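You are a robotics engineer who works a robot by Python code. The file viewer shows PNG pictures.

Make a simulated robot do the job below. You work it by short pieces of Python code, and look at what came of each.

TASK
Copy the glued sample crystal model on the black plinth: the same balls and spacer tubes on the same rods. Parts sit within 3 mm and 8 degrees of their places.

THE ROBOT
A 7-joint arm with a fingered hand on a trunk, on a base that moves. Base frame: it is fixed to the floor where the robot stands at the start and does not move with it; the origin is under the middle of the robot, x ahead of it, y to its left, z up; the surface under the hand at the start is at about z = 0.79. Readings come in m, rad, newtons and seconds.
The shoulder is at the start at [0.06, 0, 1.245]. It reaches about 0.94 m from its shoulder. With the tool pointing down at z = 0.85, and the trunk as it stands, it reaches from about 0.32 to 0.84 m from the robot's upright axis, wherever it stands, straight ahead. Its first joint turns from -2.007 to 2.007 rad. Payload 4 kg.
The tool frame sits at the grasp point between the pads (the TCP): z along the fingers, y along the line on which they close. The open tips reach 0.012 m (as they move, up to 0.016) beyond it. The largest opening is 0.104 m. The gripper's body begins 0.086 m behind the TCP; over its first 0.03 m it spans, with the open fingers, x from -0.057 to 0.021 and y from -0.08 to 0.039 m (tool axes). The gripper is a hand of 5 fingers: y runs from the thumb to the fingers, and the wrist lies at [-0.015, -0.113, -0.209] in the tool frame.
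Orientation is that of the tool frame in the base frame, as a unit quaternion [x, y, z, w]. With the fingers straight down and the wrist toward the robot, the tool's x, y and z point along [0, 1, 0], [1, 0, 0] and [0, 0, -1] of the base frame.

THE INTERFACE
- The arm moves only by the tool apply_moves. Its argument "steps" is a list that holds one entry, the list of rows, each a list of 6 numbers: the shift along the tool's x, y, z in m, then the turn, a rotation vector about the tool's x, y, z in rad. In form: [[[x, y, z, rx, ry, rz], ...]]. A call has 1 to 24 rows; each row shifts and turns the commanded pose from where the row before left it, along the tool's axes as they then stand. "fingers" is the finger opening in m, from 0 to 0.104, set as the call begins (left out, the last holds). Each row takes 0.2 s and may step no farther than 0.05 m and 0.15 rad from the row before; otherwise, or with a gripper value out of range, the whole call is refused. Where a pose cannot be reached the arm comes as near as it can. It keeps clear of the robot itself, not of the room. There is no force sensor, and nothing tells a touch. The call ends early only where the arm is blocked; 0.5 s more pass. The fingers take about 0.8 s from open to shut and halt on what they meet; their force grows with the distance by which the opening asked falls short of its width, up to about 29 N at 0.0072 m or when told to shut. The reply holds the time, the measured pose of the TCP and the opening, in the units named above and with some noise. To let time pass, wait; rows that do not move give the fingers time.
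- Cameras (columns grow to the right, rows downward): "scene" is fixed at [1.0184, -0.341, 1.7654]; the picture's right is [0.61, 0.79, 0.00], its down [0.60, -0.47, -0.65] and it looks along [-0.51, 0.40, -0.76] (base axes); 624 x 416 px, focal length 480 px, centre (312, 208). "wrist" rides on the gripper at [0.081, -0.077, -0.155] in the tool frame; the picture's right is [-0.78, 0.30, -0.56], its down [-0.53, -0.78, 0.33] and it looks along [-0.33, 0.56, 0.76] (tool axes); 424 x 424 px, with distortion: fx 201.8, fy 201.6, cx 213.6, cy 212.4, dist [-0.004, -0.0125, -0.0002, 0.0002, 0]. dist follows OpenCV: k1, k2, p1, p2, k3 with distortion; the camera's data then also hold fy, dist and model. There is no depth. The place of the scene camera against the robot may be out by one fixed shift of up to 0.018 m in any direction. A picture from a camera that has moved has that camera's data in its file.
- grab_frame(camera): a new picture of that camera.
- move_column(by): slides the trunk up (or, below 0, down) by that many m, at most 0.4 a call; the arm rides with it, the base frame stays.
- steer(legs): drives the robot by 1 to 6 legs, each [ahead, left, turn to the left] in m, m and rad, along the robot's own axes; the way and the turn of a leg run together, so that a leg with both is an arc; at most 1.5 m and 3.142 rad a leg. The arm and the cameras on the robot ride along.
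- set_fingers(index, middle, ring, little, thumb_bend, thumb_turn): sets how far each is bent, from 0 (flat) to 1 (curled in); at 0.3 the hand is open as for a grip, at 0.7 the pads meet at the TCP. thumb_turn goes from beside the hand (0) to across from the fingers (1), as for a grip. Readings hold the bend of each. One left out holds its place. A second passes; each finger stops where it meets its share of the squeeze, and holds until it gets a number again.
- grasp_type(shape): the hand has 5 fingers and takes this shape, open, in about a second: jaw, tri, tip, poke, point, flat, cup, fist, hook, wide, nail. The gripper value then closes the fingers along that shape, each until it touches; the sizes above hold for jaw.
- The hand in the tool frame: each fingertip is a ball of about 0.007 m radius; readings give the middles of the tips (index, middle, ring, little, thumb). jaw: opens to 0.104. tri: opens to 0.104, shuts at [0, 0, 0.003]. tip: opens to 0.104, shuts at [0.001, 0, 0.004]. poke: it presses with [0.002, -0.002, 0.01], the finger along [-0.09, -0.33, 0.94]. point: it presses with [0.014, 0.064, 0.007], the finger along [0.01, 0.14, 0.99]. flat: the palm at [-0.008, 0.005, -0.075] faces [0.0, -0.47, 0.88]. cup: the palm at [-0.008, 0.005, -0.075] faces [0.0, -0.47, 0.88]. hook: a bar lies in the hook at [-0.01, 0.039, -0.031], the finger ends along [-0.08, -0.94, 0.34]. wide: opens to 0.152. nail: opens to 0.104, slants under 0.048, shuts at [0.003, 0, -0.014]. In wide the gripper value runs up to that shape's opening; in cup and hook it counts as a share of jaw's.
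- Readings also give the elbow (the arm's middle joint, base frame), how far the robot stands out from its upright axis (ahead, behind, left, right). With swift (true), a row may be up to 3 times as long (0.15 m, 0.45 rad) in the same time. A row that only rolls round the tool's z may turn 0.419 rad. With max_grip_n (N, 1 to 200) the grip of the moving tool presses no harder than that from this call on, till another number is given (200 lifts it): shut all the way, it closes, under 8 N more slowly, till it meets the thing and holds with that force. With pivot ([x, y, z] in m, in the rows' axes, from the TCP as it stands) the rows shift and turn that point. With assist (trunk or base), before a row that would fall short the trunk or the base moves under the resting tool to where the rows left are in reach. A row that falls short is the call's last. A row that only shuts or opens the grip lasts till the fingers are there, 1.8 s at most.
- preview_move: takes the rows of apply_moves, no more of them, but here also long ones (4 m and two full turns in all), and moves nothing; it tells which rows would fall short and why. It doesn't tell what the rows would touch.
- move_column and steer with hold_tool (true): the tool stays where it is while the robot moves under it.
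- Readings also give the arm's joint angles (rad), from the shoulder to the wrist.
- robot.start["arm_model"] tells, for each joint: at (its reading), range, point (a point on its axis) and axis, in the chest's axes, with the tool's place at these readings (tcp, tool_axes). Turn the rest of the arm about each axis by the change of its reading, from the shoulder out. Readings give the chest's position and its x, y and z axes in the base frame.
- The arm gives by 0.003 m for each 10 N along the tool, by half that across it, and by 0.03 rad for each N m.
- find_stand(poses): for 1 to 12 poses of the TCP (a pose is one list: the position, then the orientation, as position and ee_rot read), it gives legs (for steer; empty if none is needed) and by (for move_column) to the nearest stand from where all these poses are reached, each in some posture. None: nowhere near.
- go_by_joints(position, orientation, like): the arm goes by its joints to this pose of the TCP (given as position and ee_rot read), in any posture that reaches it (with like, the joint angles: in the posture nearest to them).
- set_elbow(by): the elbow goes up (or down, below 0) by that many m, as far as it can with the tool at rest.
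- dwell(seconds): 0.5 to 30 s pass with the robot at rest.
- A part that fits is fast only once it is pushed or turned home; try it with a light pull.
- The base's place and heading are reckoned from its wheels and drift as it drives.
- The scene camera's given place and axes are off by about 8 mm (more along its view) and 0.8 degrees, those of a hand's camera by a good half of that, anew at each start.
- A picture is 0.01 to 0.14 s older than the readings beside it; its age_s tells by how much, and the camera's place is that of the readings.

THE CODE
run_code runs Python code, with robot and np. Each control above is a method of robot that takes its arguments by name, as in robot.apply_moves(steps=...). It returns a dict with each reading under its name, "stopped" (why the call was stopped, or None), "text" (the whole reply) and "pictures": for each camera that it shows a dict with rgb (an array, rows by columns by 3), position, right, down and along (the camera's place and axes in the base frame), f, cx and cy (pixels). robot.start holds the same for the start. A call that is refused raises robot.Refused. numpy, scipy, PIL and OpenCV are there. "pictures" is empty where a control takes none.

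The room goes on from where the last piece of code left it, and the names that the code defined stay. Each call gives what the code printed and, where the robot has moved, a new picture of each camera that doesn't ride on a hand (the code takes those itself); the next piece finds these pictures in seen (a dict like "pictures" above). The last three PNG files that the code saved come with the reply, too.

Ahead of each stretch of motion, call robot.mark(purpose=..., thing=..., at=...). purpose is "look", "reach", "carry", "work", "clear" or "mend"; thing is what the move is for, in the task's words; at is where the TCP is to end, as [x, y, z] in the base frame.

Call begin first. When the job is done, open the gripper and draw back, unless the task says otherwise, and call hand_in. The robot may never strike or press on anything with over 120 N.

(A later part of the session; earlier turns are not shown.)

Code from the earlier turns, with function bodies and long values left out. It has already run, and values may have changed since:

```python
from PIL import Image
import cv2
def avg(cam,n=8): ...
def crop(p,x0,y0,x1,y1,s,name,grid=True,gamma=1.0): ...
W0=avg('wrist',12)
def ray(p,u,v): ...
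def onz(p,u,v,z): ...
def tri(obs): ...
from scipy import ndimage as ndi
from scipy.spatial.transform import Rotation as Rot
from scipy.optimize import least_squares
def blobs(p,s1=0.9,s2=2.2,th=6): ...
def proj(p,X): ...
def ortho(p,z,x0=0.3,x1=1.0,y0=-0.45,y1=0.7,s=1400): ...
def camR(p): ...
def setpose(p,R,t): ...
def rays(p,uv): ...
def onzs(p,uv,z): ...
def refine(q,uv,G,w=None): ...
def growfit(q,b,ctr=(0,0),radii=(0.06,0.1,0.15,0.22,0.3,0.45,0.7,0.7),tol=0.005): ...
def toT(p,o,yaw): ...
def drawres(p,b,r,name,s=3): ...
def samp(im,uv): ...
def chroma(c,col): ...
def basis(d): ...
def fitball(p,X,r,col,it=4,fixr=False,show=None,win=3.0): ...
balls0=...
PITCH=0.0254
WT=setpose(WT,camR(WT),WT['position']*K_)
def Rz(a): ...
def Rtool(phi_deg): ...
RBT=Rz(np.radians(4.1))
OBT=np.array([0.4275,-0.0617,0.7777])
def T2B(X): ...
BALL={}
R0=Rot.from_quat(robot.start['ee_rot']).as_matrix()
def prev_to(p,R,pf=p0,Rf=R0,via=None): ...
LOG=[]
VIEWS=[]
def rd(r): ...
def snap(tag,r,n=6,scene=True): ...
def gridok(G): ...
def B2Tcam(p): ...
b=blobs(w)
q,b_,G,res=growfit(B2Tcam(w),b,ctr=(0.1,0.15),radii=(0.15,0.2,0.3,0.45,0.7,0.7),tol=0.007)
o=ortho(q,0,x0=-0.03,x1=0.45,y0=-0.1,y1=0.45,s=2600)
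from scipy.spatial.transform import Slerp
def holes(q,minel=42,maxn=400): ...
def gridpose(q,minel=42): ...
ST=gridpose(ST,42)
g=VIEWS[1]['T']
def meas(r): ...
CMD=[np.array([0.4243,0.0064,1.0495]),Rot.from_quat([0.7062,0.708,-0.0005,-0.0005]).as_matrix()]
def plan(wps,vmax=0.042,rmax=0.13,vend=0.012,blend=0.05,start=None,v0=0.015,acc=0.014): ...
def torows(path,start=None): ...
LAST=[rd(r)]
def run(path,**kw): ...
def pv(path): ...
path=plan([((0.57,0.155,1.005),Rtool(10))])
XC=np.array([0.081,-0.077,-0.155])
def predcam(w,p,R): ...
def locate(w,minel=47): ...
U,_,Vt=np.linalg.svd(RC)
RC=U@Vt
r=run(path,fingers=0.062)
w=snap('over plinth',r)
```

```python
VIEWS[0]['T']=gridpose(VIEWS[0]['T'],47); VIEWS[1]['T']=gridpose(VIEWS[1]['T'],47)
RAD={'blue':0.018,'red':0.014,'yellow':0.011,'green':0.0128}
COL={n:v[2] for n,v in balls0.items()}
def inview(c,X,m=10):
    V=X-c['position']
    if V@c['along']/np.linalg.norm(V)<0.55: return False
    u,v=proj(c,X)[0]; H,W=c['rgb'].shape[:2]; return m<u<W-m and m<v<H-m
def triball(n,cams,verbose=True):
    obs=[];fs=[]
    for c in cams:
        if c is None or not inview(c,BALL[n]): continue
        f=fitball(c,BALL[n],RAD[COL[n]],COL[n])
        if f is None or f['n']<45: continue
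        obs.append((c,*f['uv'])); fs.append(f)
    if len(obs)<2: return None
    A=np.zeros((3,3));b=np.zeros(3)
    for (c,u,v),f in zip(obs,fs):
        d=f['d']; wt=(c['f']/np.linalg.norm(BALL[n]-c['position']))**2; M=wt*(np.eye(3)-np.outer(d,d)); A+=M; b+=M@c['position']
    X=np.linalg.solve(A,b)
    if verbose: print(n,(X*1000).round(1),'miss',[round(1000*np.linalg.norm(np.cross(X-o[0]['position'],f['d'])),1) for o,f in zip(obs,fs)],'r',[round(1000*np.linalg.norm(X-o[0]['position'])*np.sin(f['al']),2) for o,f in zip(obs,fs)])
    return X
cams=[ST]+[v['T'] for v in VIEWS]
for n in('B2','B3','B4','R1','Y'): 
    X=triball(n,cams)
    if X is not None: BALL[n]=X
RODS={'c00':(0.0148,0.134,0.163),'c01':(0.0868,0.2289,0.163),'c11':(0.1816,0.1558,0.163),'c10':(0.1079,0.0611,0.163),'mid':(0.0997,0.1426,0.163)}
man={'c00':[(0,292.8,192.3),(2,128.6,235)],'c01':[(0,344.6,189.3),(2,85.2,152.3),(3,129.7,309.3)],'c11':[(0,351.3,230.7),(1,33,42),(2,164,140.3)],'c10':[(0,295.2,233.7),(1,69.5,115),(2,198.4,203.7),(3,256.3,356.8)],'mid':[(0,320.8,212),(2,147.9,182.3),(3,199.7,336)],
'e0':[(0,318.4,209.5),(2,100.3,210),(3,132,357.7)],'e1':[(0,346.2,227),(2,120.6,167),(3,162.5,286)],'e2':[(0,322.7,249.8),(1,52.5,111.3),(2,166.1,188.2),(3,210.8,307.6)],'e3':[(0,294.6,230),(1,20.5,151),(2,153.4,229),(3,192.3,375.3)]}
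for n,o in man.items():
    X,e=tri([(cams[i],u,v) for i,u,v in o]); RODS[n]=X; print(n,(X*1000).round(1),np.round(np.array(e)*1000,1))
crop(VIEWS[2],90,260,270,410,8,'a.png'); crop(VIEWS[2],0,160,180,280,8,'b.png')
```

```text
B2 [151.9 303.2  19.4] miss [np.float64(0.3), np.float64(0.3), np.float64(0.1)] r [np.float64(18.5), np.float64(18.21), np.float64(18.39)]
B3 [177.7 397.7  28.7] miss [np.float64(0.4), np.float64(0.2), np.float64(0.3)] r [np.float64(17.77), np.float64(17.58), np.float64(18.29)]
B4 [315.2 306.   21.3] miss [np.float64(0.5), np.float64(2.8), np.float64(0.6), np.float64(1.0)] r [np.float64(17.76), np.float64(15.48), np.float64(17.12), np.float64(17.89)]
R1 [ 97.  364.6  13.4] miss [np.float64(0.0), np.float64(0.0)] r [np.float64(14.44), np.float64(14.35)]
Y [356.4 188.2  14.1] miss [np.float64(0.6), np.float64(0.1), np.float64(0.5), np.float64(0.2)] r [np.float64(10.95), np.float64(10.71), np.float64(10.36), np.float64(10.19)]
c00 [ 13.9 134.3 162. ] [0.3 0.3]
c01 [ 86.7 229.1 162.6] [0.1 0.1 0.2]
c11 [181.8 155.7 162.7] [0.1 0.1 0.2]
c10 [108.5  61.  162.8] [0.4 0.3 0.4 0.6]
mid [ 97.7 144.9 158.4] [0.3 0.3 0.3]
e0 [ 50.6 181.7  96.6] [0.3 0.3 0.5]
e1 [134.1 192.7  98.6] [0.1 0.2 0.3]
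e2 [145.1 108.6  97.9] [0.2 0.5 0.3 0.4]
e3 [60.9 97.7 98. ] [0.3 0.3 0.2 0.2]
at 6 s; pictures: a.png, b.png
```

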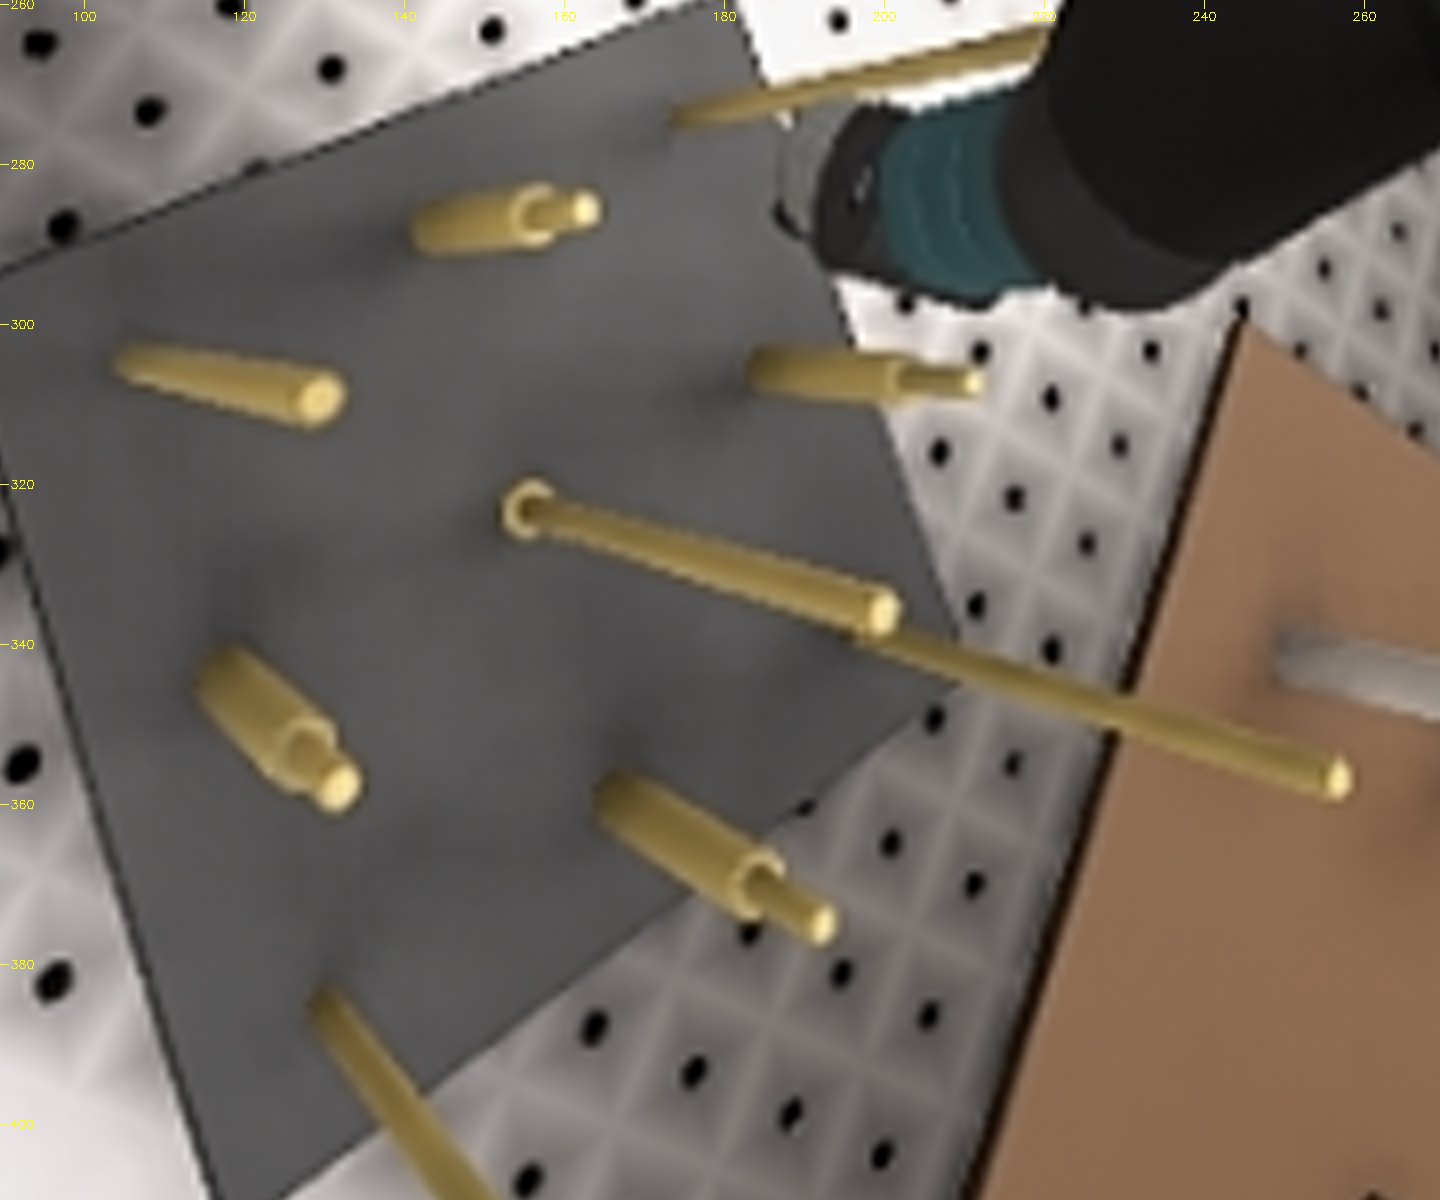

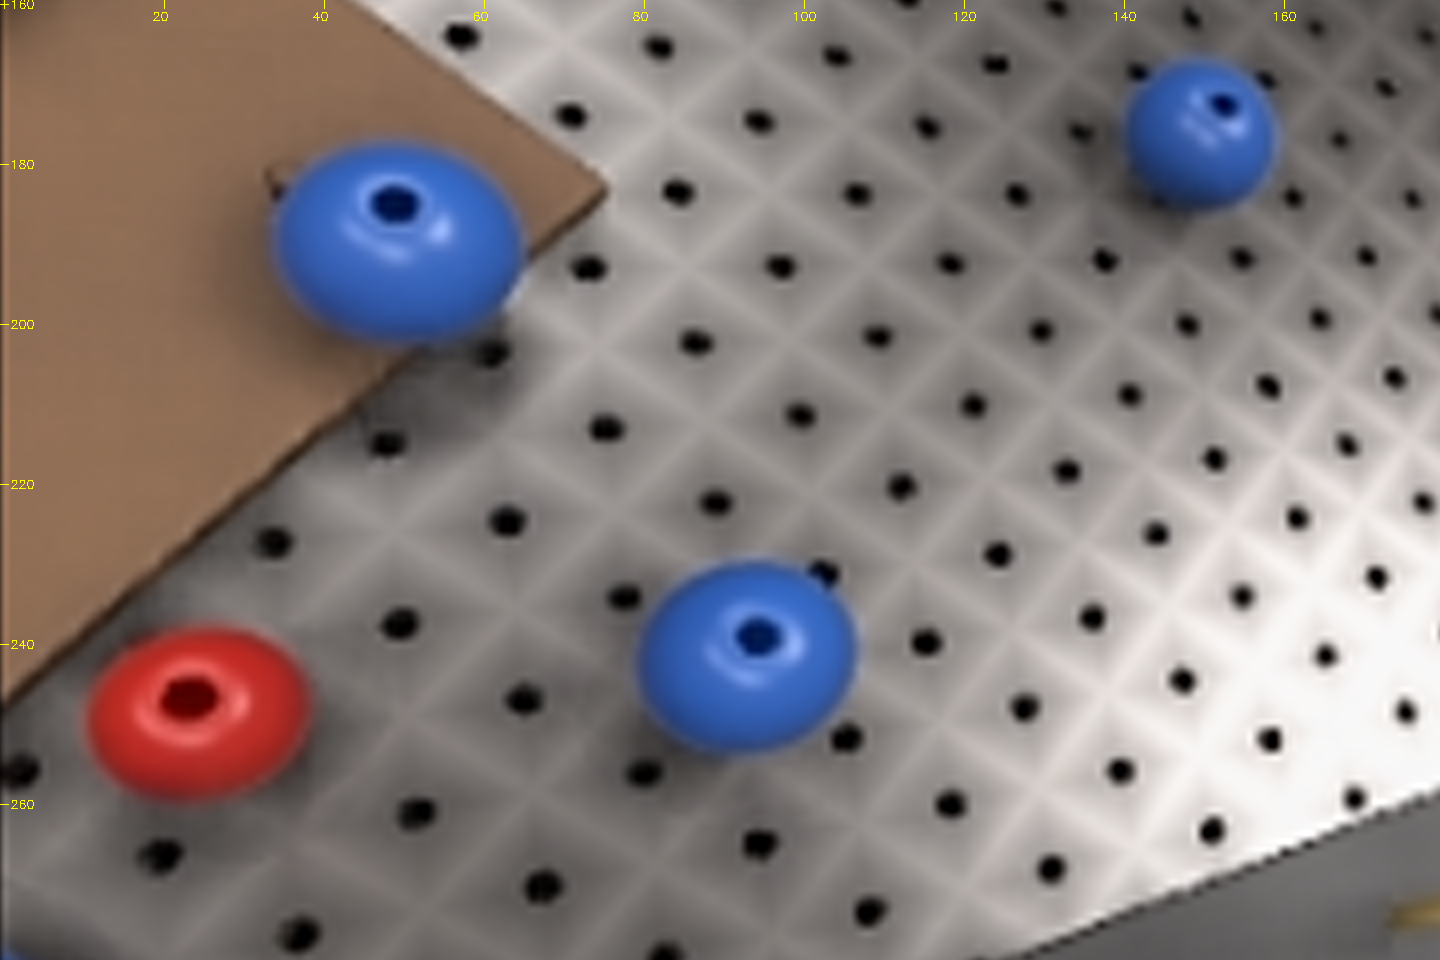

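```python
OBT=OBT-RBT@np.array([0,0.0027,-0.002])
def B2T(X): return (np.asarray(X)-OBT)@RBT
def circ(o,c,X,r,x0,y0,s,col=(0,255,0)):
    d=X-c['position']; D=np.linalg.norm(d); d=d/D; a,b=basis(d); th=np.linspace(0,2*np.pi,48); al=np.arcsin(r/D)
    P=c['position']+np.cos(al)*d+np.sin(al)*(np.cos(th)[:,None]*a+np.sin(th)[:,None]*b)
    uv=(proj(c,P)-[x0,y0]+0.5)*s-0.5; cv2.polylines(o,[np.round(uv*16).astype(np.int32)],True,col,1,cv2.LINE_AA,4)
def toolcam(w): return setpose(w,RC,XC)
def tipsview(w,s1=8,s2=14):
    tips=np.array(w['r']['fingertips']); o=crop(w,165,170,265,320,s1,None,gamma=0.6)
    for t in tips[[0,1,4]]: circ(o,toolcam(w),t,0.007,165,170,s1)
    p,R=meas(w['r']); TT=B2T(p+tips@R.T); sc=setpose(w['scene'],camR(ST),ST['position']); u,v=proj(sc,B2T(p))[0].astype(int)
    o2=crop(sc,u-30,v-45,u+30,v+30,16,None,gamma=0.6)
    for t in TT[[0,1,4]]: circ(o2,sc,t,0.007,u-30,v-45,16)
    return np.concatenate([o,o2],1)
for i,nm in zip((0,1,2),'abc'): Image.fromarray(tipsview(VIEWS[i])).save(nm+'.png')
```

```text
at 6 s; pictures: a.png, b.png, c.png
```

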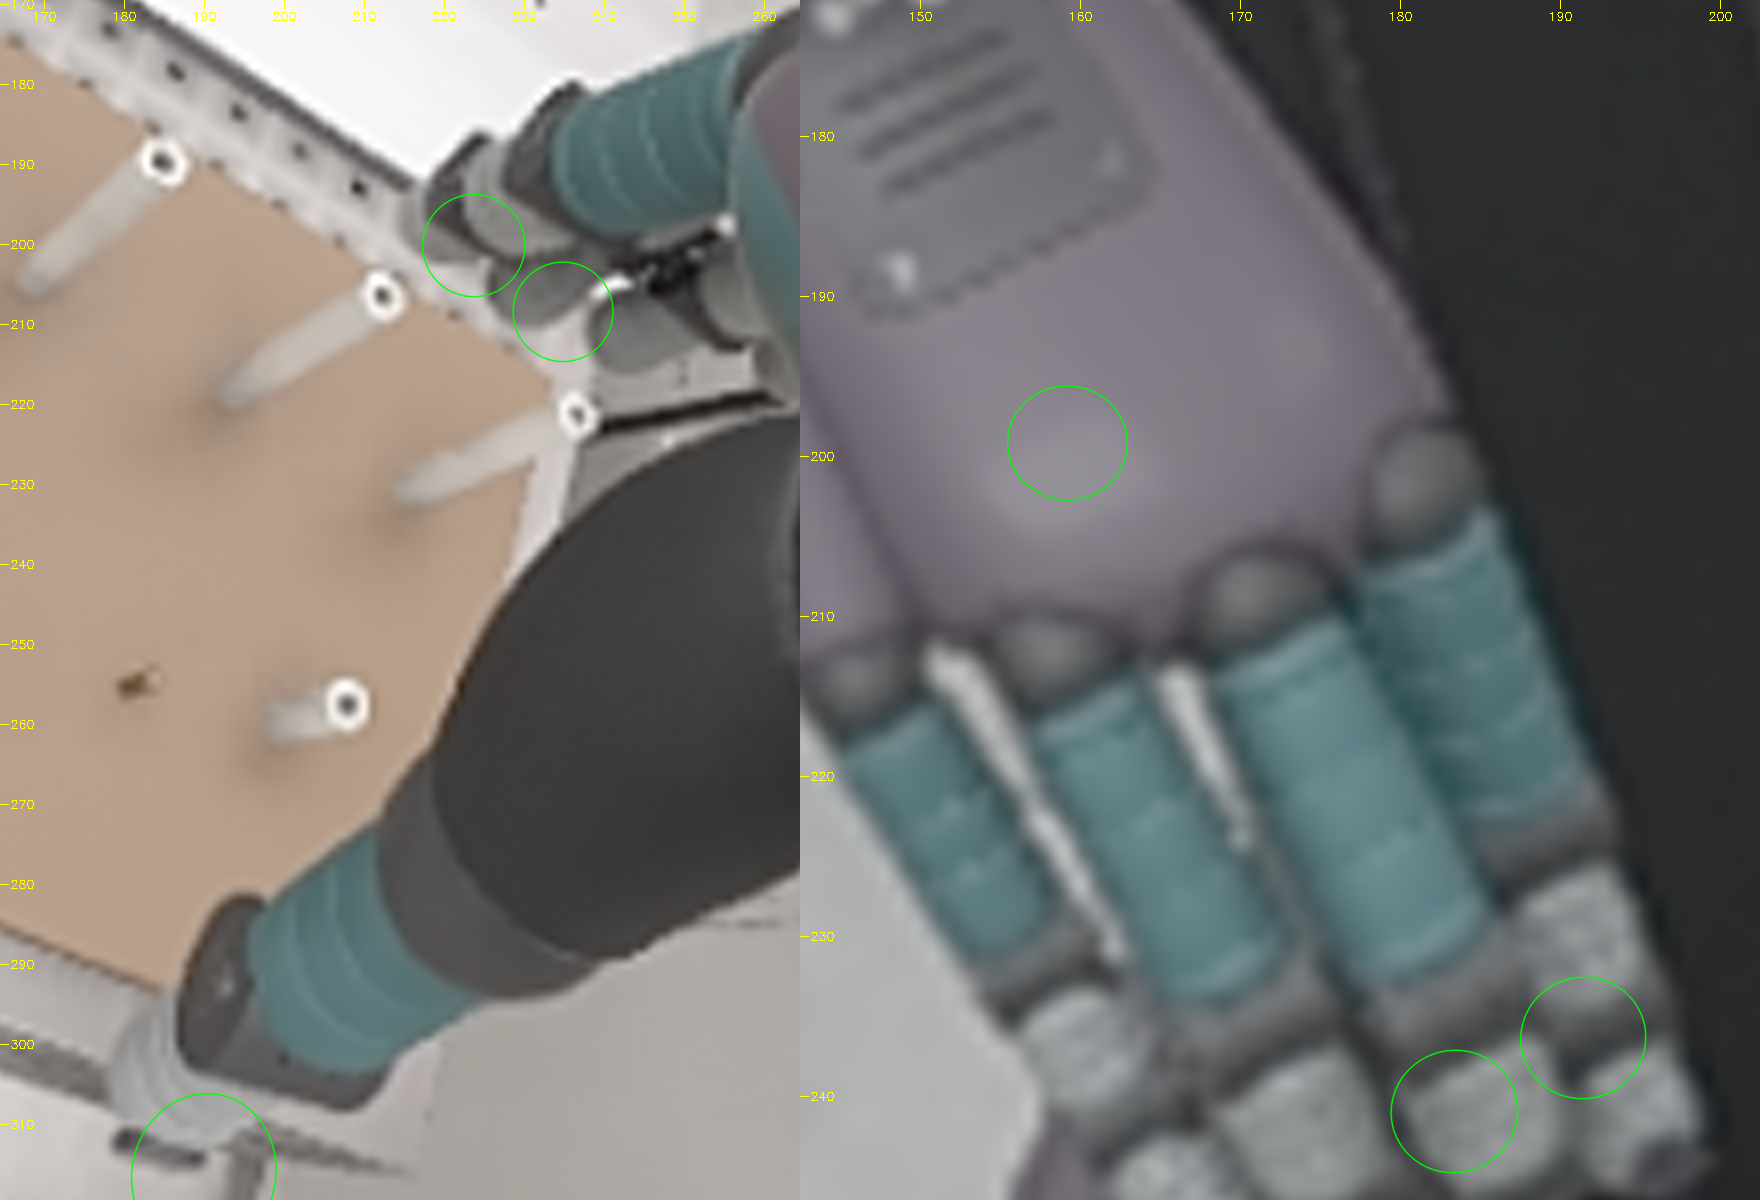

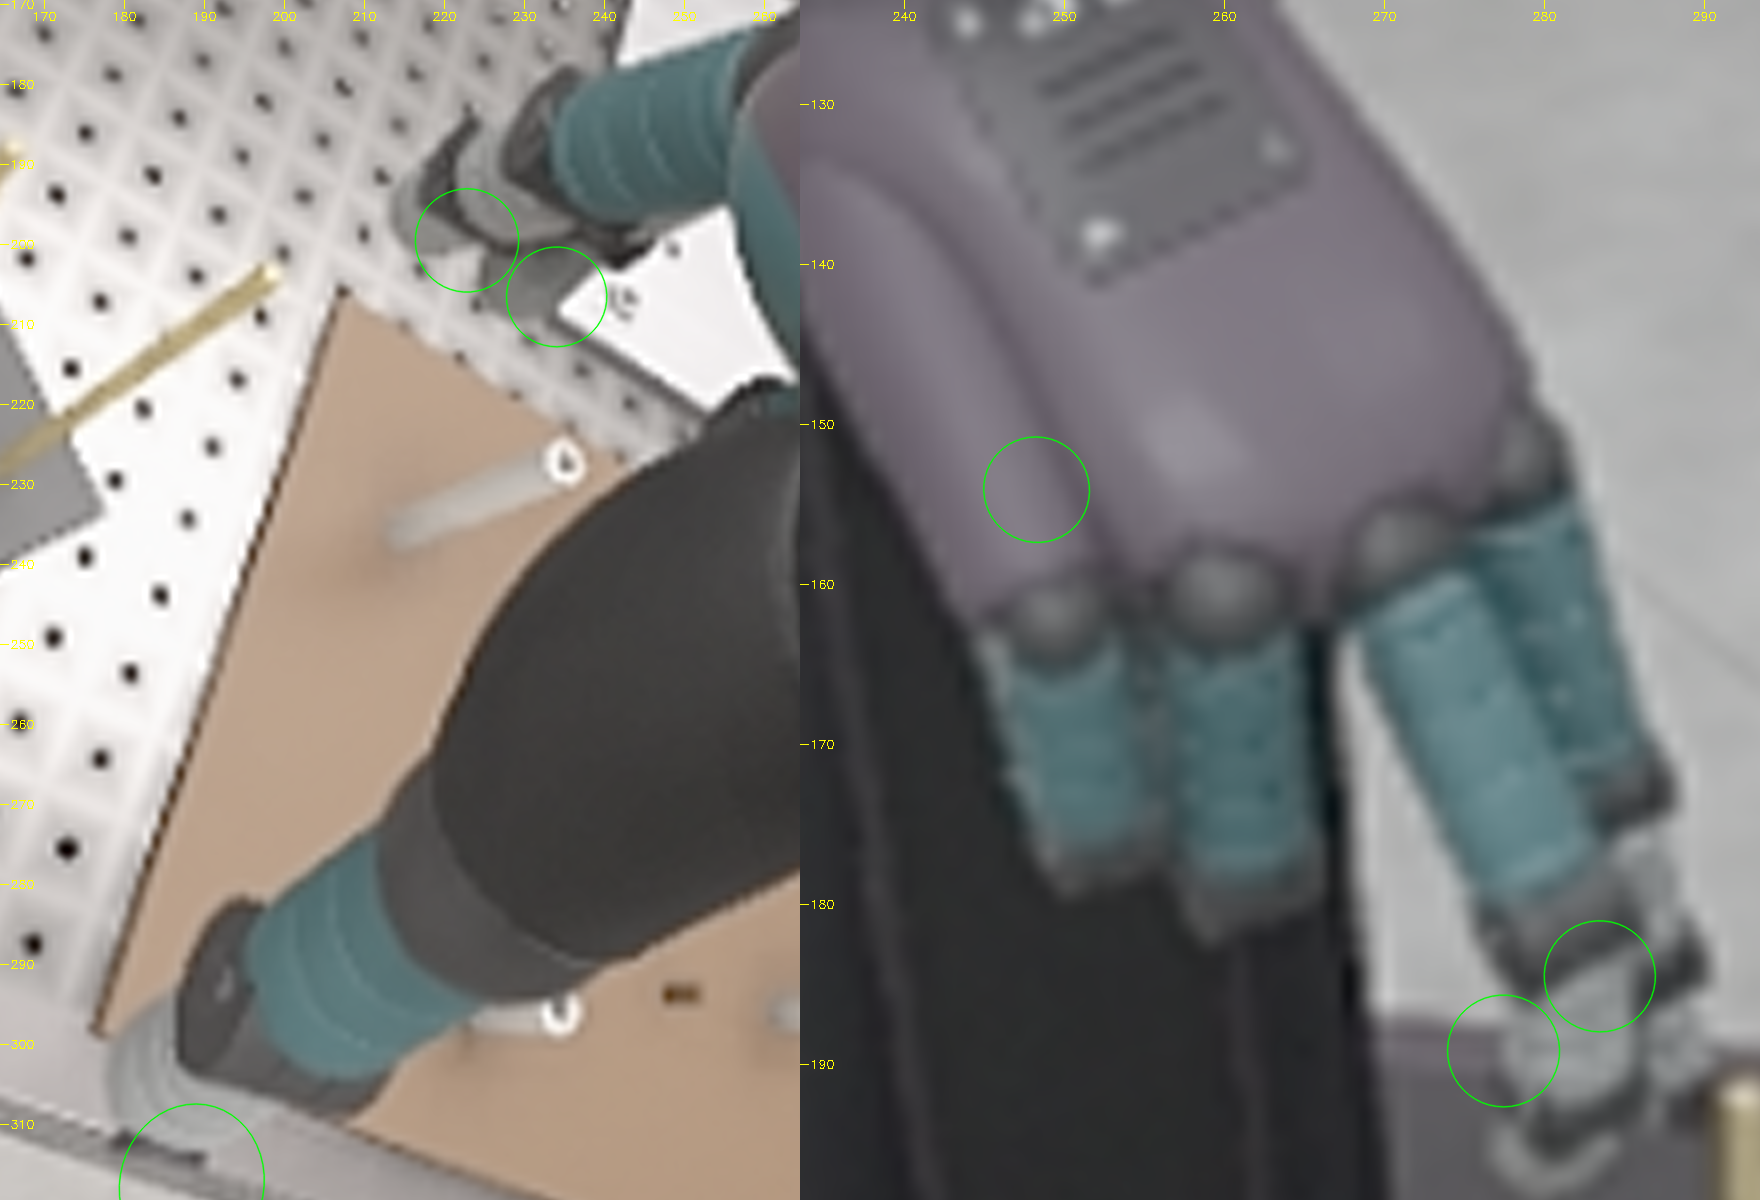

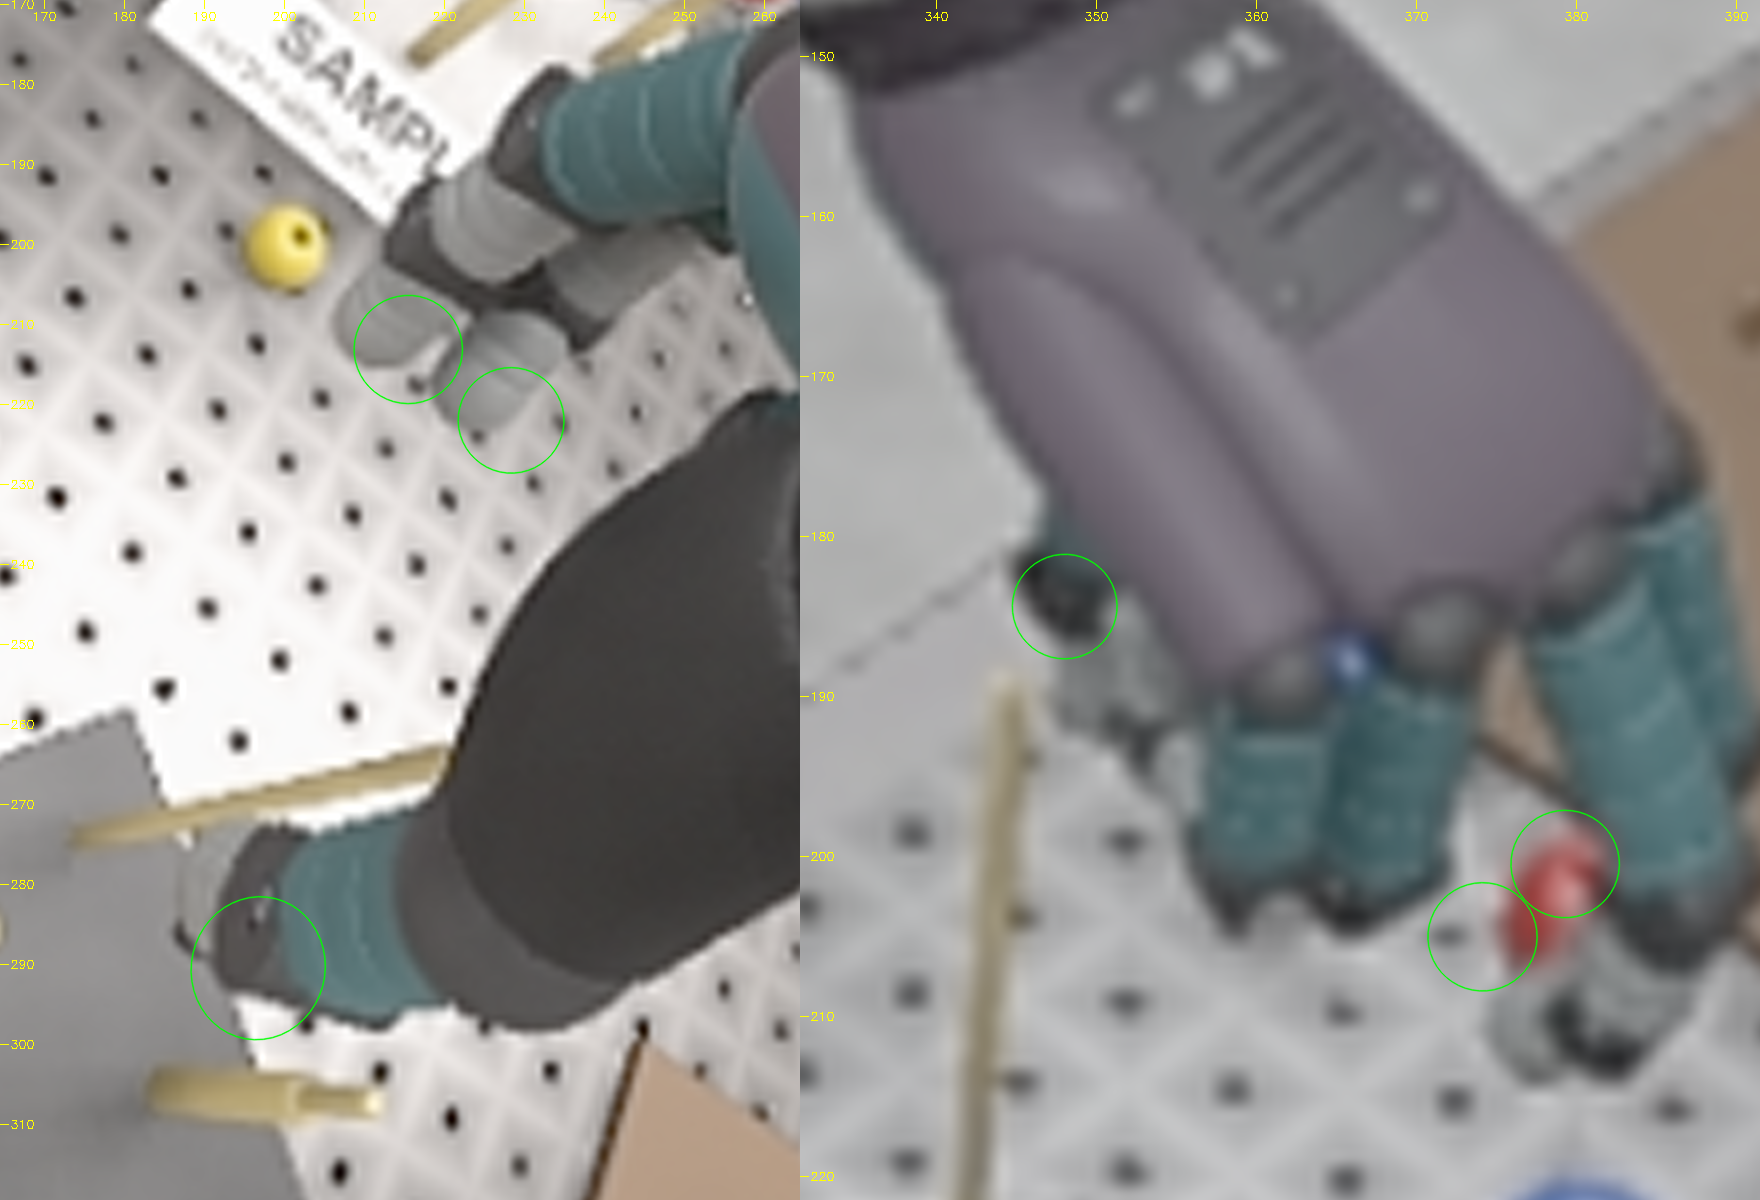

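```python
tipobsW=[(2,0,212,209.5),(2,1,224.5,217),(2,4,194.5,281),(1,0,219.5,195.5),(1,1,230.5,203.5),(1,4,186.5,305.5),(0,0,220.5,196.5),(0,1,231.5,204.5),(0,2,243.5,210.5),(0,4,186.5,305.5)]
tipobsS=[(2,1,377.7,211),(2,4,350.5,190.5),(1,1,280.3,194),(1,0,287,190),(0,0,194.5,242.5),(0,1,185.5,248),(0,2,177.5,251.5)]
def restips(x,uw=1,us=1):
    out=[]
    for i,k,u,v in tipobsW:
        w=VIEWS[i]; out+=list(uw*(proj(setpose(w,RC,XC+x),np.array(w['r']['fingertips'][k]))[0]-[u,v]))
    for i,k,u,v in tipobsS:
        w=VIEWS[i]; c=w['T']; X=c['position']+camR(c)@RC.T@(np.array(w['r']['fingertips'][k])-XC-x); out+=list(us*2*(proj(ST,X)[0]-[u,v]))
    return np.array(out)
for uw,us in((1,0.001),(1,1)):
    s=least_squares(restips,np.zeros(3),args=(uw,us),x_scale=0.001); print(s.x*1000,restips(s.x).round(1))
print(Rot.from_matrix(RC@(R0.T@camR(W0)).T).as_rotvec()*57.3, RC[:,2])
DX=s.x
```

```text
[-2.0919376  -7.67091988 -7.27577079] [ 0.3 -0.7  0.2  0.4 -0.6  0.1  0.   0.4 -0.1 -0.7 -0.7  0.5 -0.1  0.1
 -0.3  0.1  0.7  0.8  0.7 -0.8 -1.2 -4.7  1.  -5.1  0.6 -1.3 -0.8 -2.6
 -1.5 -3.3  0.5 -5.1 -1.3 -4.7]
[ -0.77923653  -9.25371776 -10.21216614] [ 0.2 -0.3 -0.1  0.7 -0.4 -0.8 -0.2  1.  -0.5 -0.2 -0.3 -1.  -0.3  0.7
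 -0.7  0.6  0.1  1.2  1.1 -2.2 -1.  -1.3  1.2 -1.8  0.6  2.2 -0.9  0.8
 -1.3  0.4  0.6 -1.4 -1.1 -0.9]
[ 0.58278706  0.07712319 -0.11143781] [-0.3334954   0.55060563  0.76525438]
at 6 s; pictures: none, as the robot has not moved
```

```python
XC=XC+np.array([-0.001,-0.009,-0.009])
def fitOBT(vs):
    return np.mean([meas(v['r'])[0]+meas(v['r'])[1]@XC-RBT@v['T']['position'] for v in vs],0)
OBT=fitOBT(VIEWS[1:]); print(OBT)
BALL['B4']=np.array([0.3145,0.3068,0.019])
GP=np.array([0,-0.0007,0.004])
Rg=Rtool(10); pg=T2B(BALL['B4'])-Rg@GP; print(pg)
path=plan([(pg+[-0.02,-0.015,0.15],Rg,0.1),(pg+[0,0,0.045],Rg)]); print(len(path),pv(path))
robot.mark(purpose='reach',thing='blue ball',at=list(pg))
r=run(path); w=snap('pre B4',r); locate(w)
crop(w,0,0,424,424,3,'a.png'); Image.fromarray(tipsview(w)).save('b.png')
```

```text
[ 0.41906693 -0.06622444  0.78887733]
[0.711516   0.26239789 0.81187733]
9 every row is in reach
t 8.2 pos [0.7107, 0.2609, 0.8564] err mm [-0.8 -1.5 -0.5] rot mrad [-1.3 -1.5 -0.4] w 0.062
holes 77 rms 0.119 cam-pred mm [-0.2  1.   0.6] mrad [-0.9  3.8  1.3]
at 8 s; pictures: scene, a.png, b.png
```

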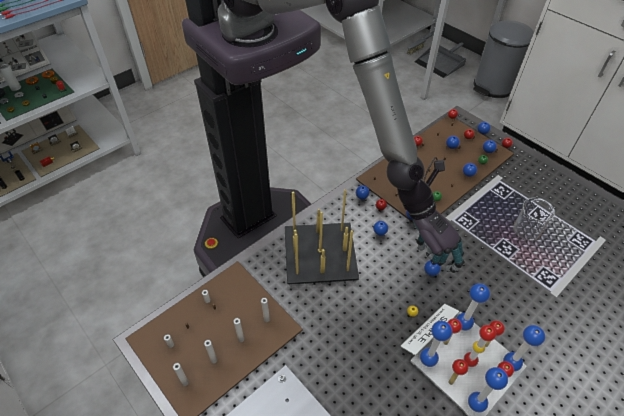

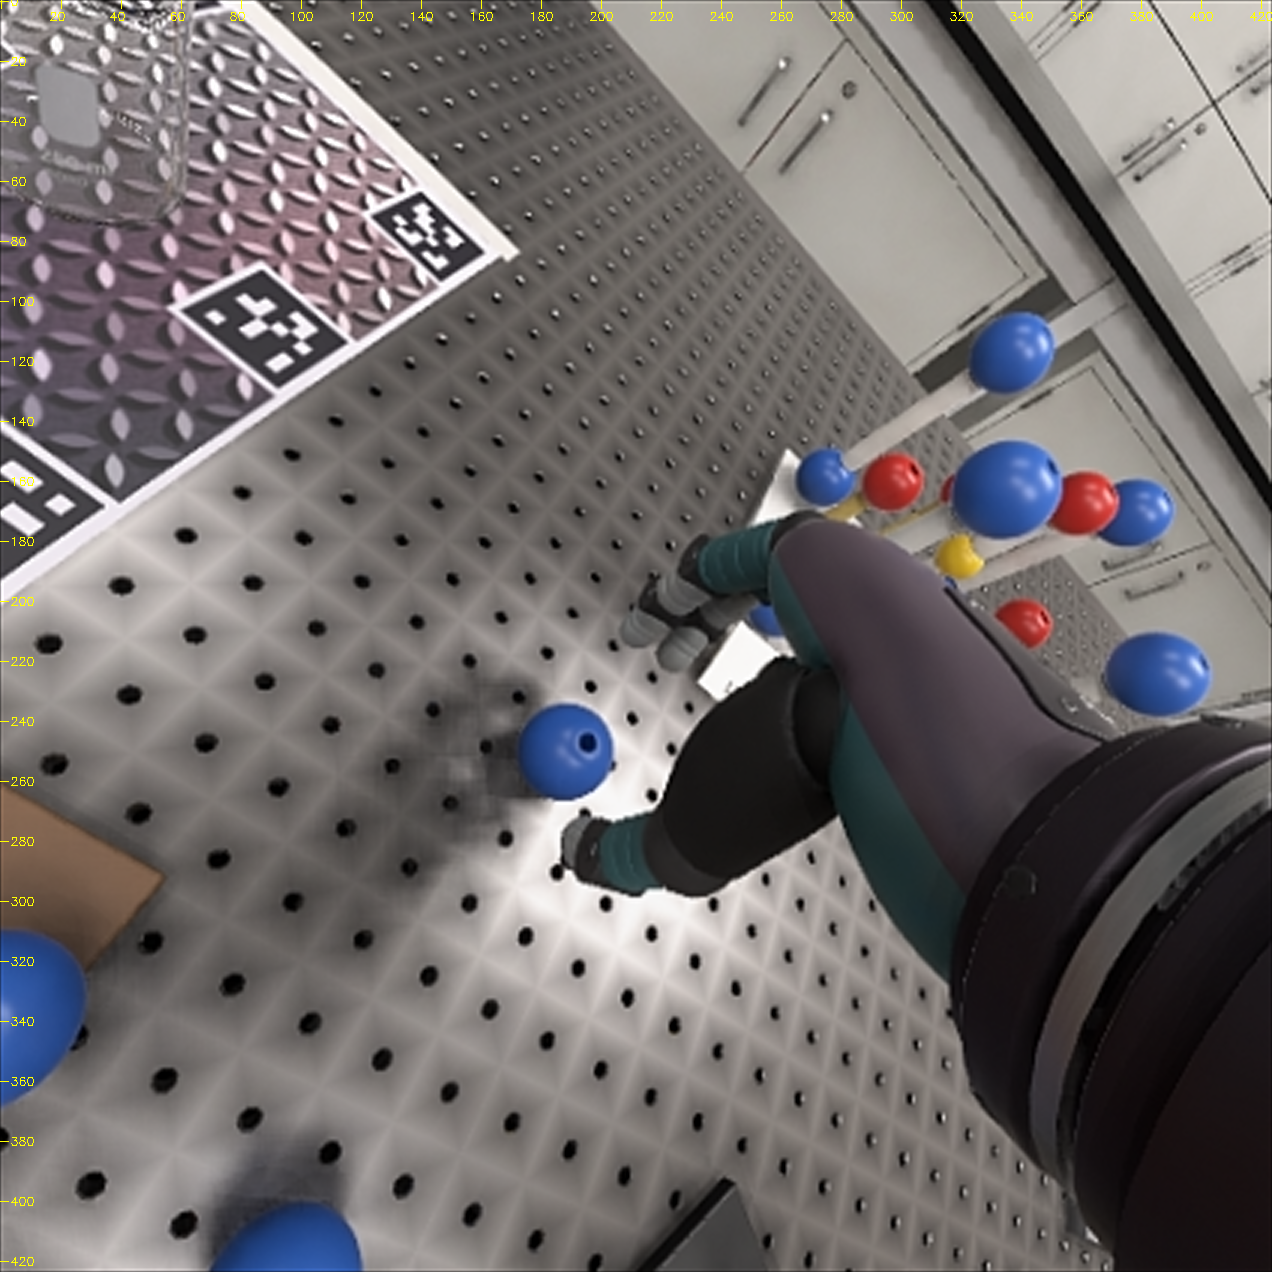

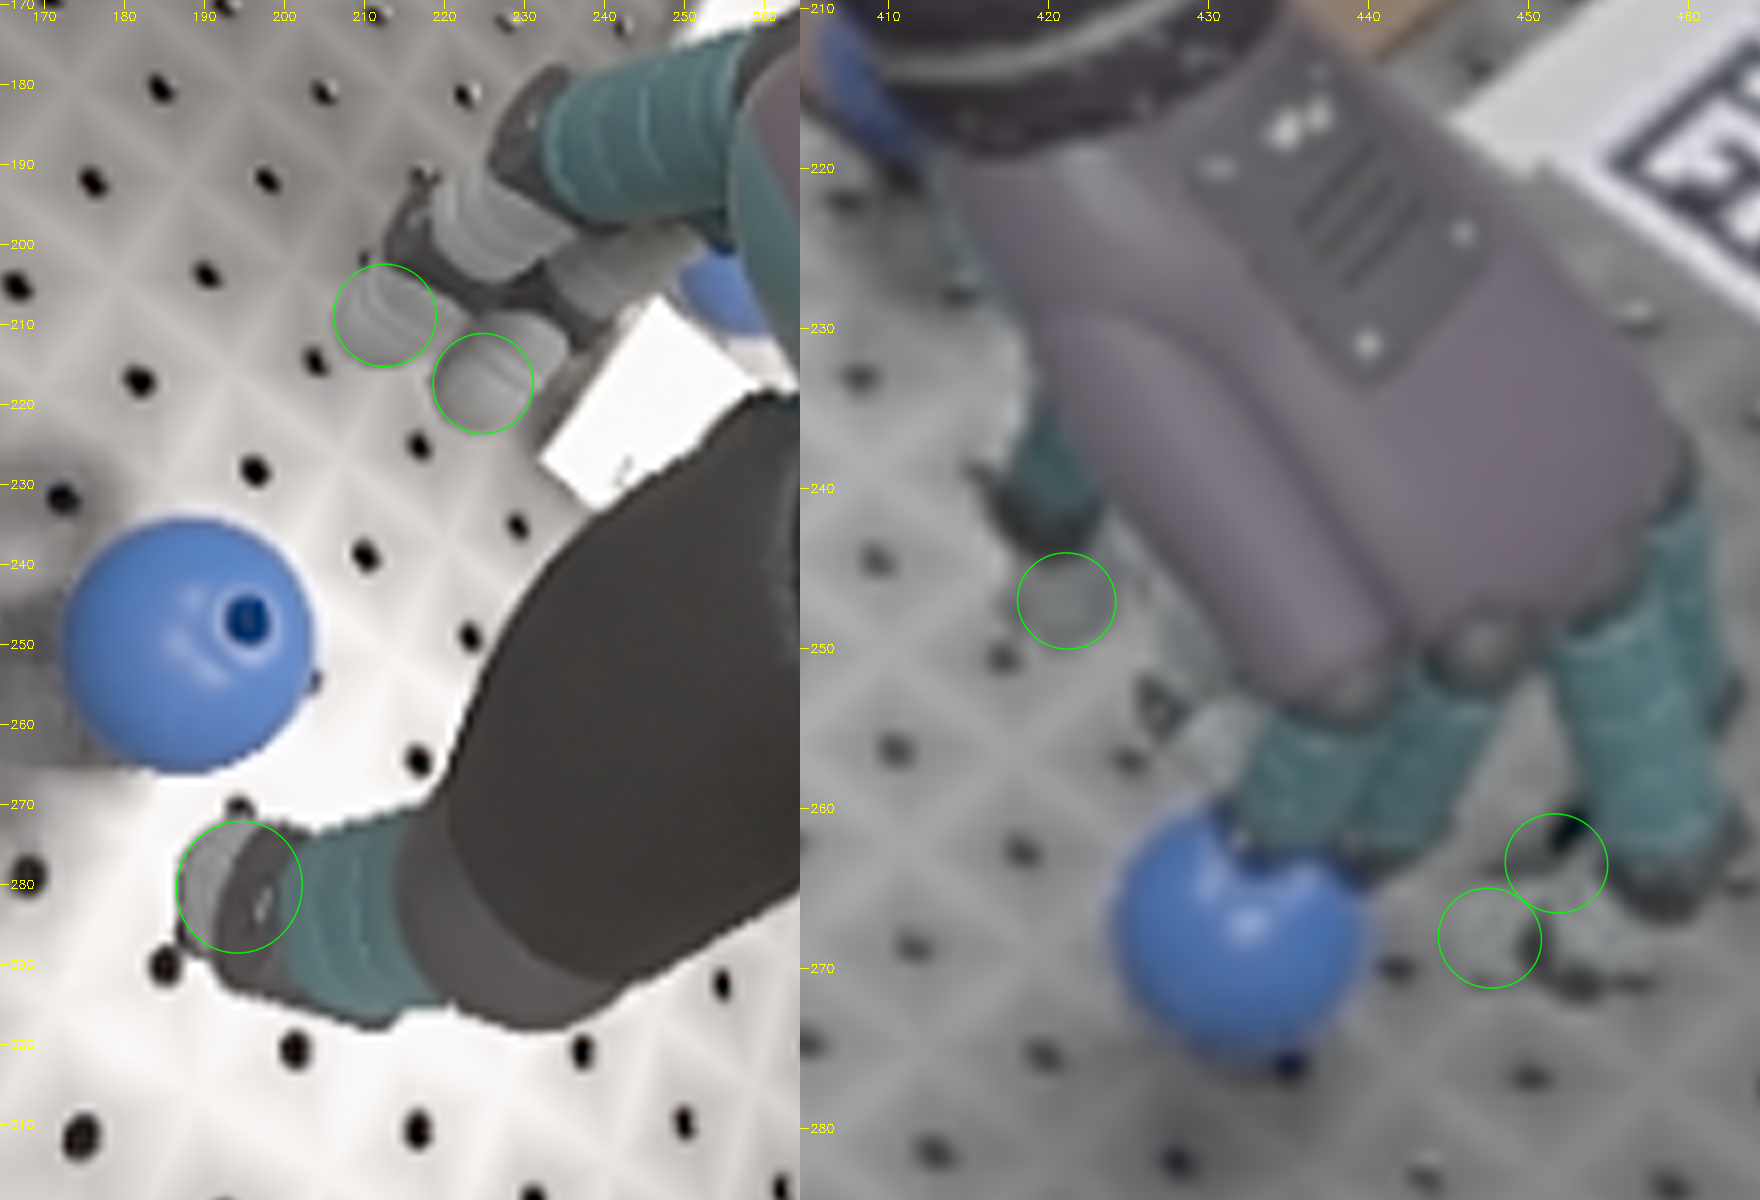

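```python
def cspl(p):
    if 'spl' not in p or p['spl'][0] is not p['rgb']:
        p['spl']=(p['rgb'],[ndi.spline_filter(p['rgb'][...,c].astype(float),3) for c in range(3)])
    return p['spl'][1]
def samp3(p,uv):
    uv=np.asarray(uv,float); sh=uv.shape[:-1]; S=cspl(p)
    return np.stack([ndi.map_coordinates(S[c],[uv[...,1].ravel(),uv[...,0].ravel()],order=3,prefilter=False,mode='nearest') for c in range(3)],-1).reshape(sh+(3,))
def fitball(p,X,r,col,it=4,fixr=False,win=4.0,mode='chroma'):
    im=p['rgb']; d=X-p['position']; D=np.linalg.norm(d); d=d/D; al=np.arcsin(r/D)
    th=np.linspace(0,2*np.pi,90,endpoint=False); al0=al
    for k in range(it):
        a,b=basis(d); wpx=min(win if k<it-2 else 2.6,0.8*al*p['f']); w=wpx/p['f']; offs=np.linspace(-w,w,41); step=2*wpx/40
        A=al+offs
        dirs=np.cos(A)[None,:,None]*d+np.sin(A)[None,:,None]*(np.cos(th)[:,None,None]*a+np.sin(th)[:,None,None]*b)
        uv=proj(p,dirs.reshape(-1,3)+p['position']).reshape(len(th),-1,2); c=samp3(p,uv); ch=chroma(c,col)
        pts=[];ti=[]
        for i in range(len(th)):
            if uv[i].min()<0 or uv[i,:,0].max()>im.shape[1]-1 or uv[i,:,1].max()>im.shape[0]-1: continue
            if ch[i,:5].mean()-ch[i,-5:].mean()<20 or ch[i,:5].mean()<30: continue
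            g=-np.gradient(ch[i]); j=np.argmax(g[3:-3])+3
            wt=np.clip(g-0.4*g[j],0,None)*(abs(np.arange(41)-j)*step<1.8); jj=(wt*np.arange(41)).sum()/wt.sum(); j=min(int(jj),39); fr=jj-j
            pts.append(dirs[i,j]*(1-fr)+dirs[i,j+1]*fr); ti.append(th[i])
        pts=np.array(pts)
        if len(pts)<12: return None
        pts/=np.linalg.norm(pts,axis=1,keepdims=True)
        def f(x):
            dd=d+x[0]*a+x[1]*b; dd/=np.linalg.norm(dd)
            return (np.arccos(np.clip(pts@dd,-1,1))-(al0 if fixr else al+x[2]))*p['f']
        s=least_squares(f,np.zeros(3),loss='cauchy',f_scale=0.5 if k<it-2 else 0.15,x_scale=0.001)
        d=d+s.x[0]*a+s.x[1]*b; d/=np.linalg.norm(d); al=al0 if fixr else al+s.x[2]
    res=s.fun
    return dict(d=d,al=al,n=int((abs(res)<0.4).sum()),mad=np.median(abs(res)),uv=proj(p,p['position']+d)[0],pts=proj(p,pts+p['position']),res=res)
def holecentre(p,X,n,h,it=4,R=0.0052):
    # centre of the dark bore in the picture (as a point on the plane at height h over the ball's centre)
    a,b=basis(n); t=np.linspace(-R,R,31); U,V=np.meshgrid(t,t); rr=np.hypot(U,V); c=X+n*h
    for k in range(it):
        P=c+U[...,None]*a+V[...,None]*b; g=samp3(p,proj(p,P.reshape(-1,3))).mean(1).reshape(31,31)
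        bg=np.median(g[(rr>0.85*R)&(rr<R)]); mn=np.percentile(g[rr<R],3); wt=np.clip((0.65*bg+0.35*mn-g)/(0.3*(bg-mn)),0,1)*(rr<R)
        c=c+((wt*U).sum()*a+(wt*V).sum()*b)/wt.sum()
    return c,np.sqrt(wt.sum()/np.pi)*(t[1]-t[0]),mn/bg
cams=[ST]+[v['T'] for v in VIEWS]
for n in('B2','B3','B4','R1','Y'):
    X=triball(n,cams if n!='B4' else cams)
    if X is None: continue
    BALL[n]=X; obs=[]
    for c in cams:
        if inview(c,X):
            H,rad,dk=holecentre(c,X,np.array([0,0,1.]),RAD[COL[n]]-0.001); obs.append((c,*proj(c,H)[0])); print('   ',((H-X)*1000).round(1),round(rad*1000,2),round(dk,2))
    H,e=tri(obs); print('   hole',(H*1000).round(1),np.round(np.array(e)*1000,1))
f=fitball(cams[-1],BALL['B4'],0.018,'blue'); print(f['res'].round(2))
```

```text
B2 [151.7 303.3  19.6] miss [np.float64(0.1), np.float64(0.1), np.float64(0.1)] r [np.float64(17.3), np.float64(18.11), np.float64(18.24)]
    [ 0.7 -0.6 17. ] 2.91 0.4
    [-0.2 -0.4 17. ] 3.28 0.2
    [-0.2  0.1 17. ] 3.49 0.24
   hole [151.9 303.3  35.6] [0.  0.2 0.2]
B3 [177.8 398.1  27.6] miss [np.float64(0.3), np.float64(0.1), np.float64(0.1)] r [np.float64(18.06), np.float64(18.2), np.float64(18.36)]
    [ 0.5  0.  17. ] 2.77 0.5
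    [-0.1 -0.5 17. ] 3.26 0.17
    [-0.2 -0.2 17. ] 3.44 0.18
   hole [178.  398.2  44.1] [0.3 0.2 0.2]
B4 [314.8 306.6  19.6] miss [np.float64(0.1), np.float64(1.5), np.float64(0.4), np.float64(0.1), np.float64(0.3)] r [np.float64(17.81), np.float64(17.68), np.float64(18.0), np.float64(18.06), np.float64(18.28)]
    [ 0.6 -1.  17. ] 2.84 0.34
    [ 0.4 -0.9 17. ] 3.13 0.25
    [-0.9 -0.6 17. ] 3.0 0.25
    [-0.7 -0.5 17. ] 2.9 0.17
    [-0.1  0.1 17. ] 3.57 0.17
   hole [315.1 306.3  35.7] [0.1 0.7 0.3 0.4 0.1]
R1 [ 96.9 364.   16.5] miss [np.float64(0.5), np.float64(0.2)] r [np.float64(13.39), np.float64(14.25)]
    [ 1.4 -1.7 13. ] 2.85 0.48
    [-0.1 -0.4 13. ] 3.61 0.21
   hole [ 96.9 364.3  26.9] [0. 0.]
Y [356.  188.3  12.6] miss [np.float64(0.3), np.float64(0.6), np.float64(0.2), np.float64(0.3)] r [np.float64(11.2), np.float64(11.15), np.float64(11.04), np.float64(11.09)]
    [ 0.4 -1.4 10. ] 2.94 0.29
    [-2.5 -1.1 10. ] 2.93 0.33
    [-3.   0.1 10. ] 2.97 0.26
    [-1.9  0.8 10. ] 2.83 0.27
    [ 9.3 -4.8 10. ] 3.22 0.76
   hole [357.1 188.   22. ] [1.1 2.  2.5 2.1 7.1]
[ 0.12  0.09  0.12  0.12 -0.02 -0.03 -0.12 -0.08 -0.11  0.01  0.07  0.06
  0.07  0.05  0.07 -0.04 -0.06 -0.02  0.03  0.06  0.06  0.05  0.03  0.04
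  0.05 -0.01 -0.11 -0.14 -0.15 -0.19 -0.21 -0.22 -0.27 -0.22 -0.12 -0.13
 -0.1  -0.07  0.    0.01  0.03 -0.01  0.06  0.1   0.14  0.12  0.13  0.15
  0.1   0.08  0.05  0.03  0.02  0.01  0.03  0.02  0.02 -0.01  0.01  0.04
 -0.   -0.02 -0.06 -0.06 -0.03 -0.02  0.01  0.04  0.02 -0.02 -0.05 -0.07
 -0.07 -0.08 -0.03 -0.06  0.   -0.02 -0.1  -0.14 -0.12 -0.06  0.03  0.11
  0.12  0.06 -0.02 -0.02  0.09  0.11]
at 8 s; pictures: none, as the robot has not moved
```

```python
def toolT(w):
    c=w['T']; Rt=camR(c)@RC.T; return c['position']-Rt@XC,Rt
def intool(w,X):
    pt,Rt=toolT(w); return Rt.T@(X-pt)
pt,Rt=toolT(w); d=RBT@(BALL['B4']-Rt@GP-pt); print(d*1000)
path=plan([(CMD[0]+d,CMD[1])],vmax=0.02,vend=0.006)
r=run(path); w=snap('at B4',r); locate(w)
print('ball in tool',intool(w,BALL['B4'])*1000)
f=fitball(w['T'],BALL['B4'],0.018,'blue'); print(f['uv'],proj(w['T'],BALL['B4']),f['n'],0.018/np.sin(f['al']),np.linalg.norm(BALL['B4']-w['T']['position']))
Image.fromarray(tipsview(w)).save('b.png')
```

```text
[  1.93144587   0.44037501 -44.1612048 ]
t 9.3 pos [0.7134, 0.263, 0.8121] err mm [-0.   0.2 -0.6] rot mrad [-1.3 -1.5 -0.4] w 0.062
holes 47 rms 0.115 cam-pred mm [-0.1  0.9  1.5] mrad [-1.   3.8  1. ]
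ball in tool [-1.34518982 -1.75499191  4.81386328]
[208.01002361 245.46159058] [[208.47127404 245.35940138]] 89 0.20219973677106887 0.20545652028797565
at 9 s; pictures: scene, b.png
```

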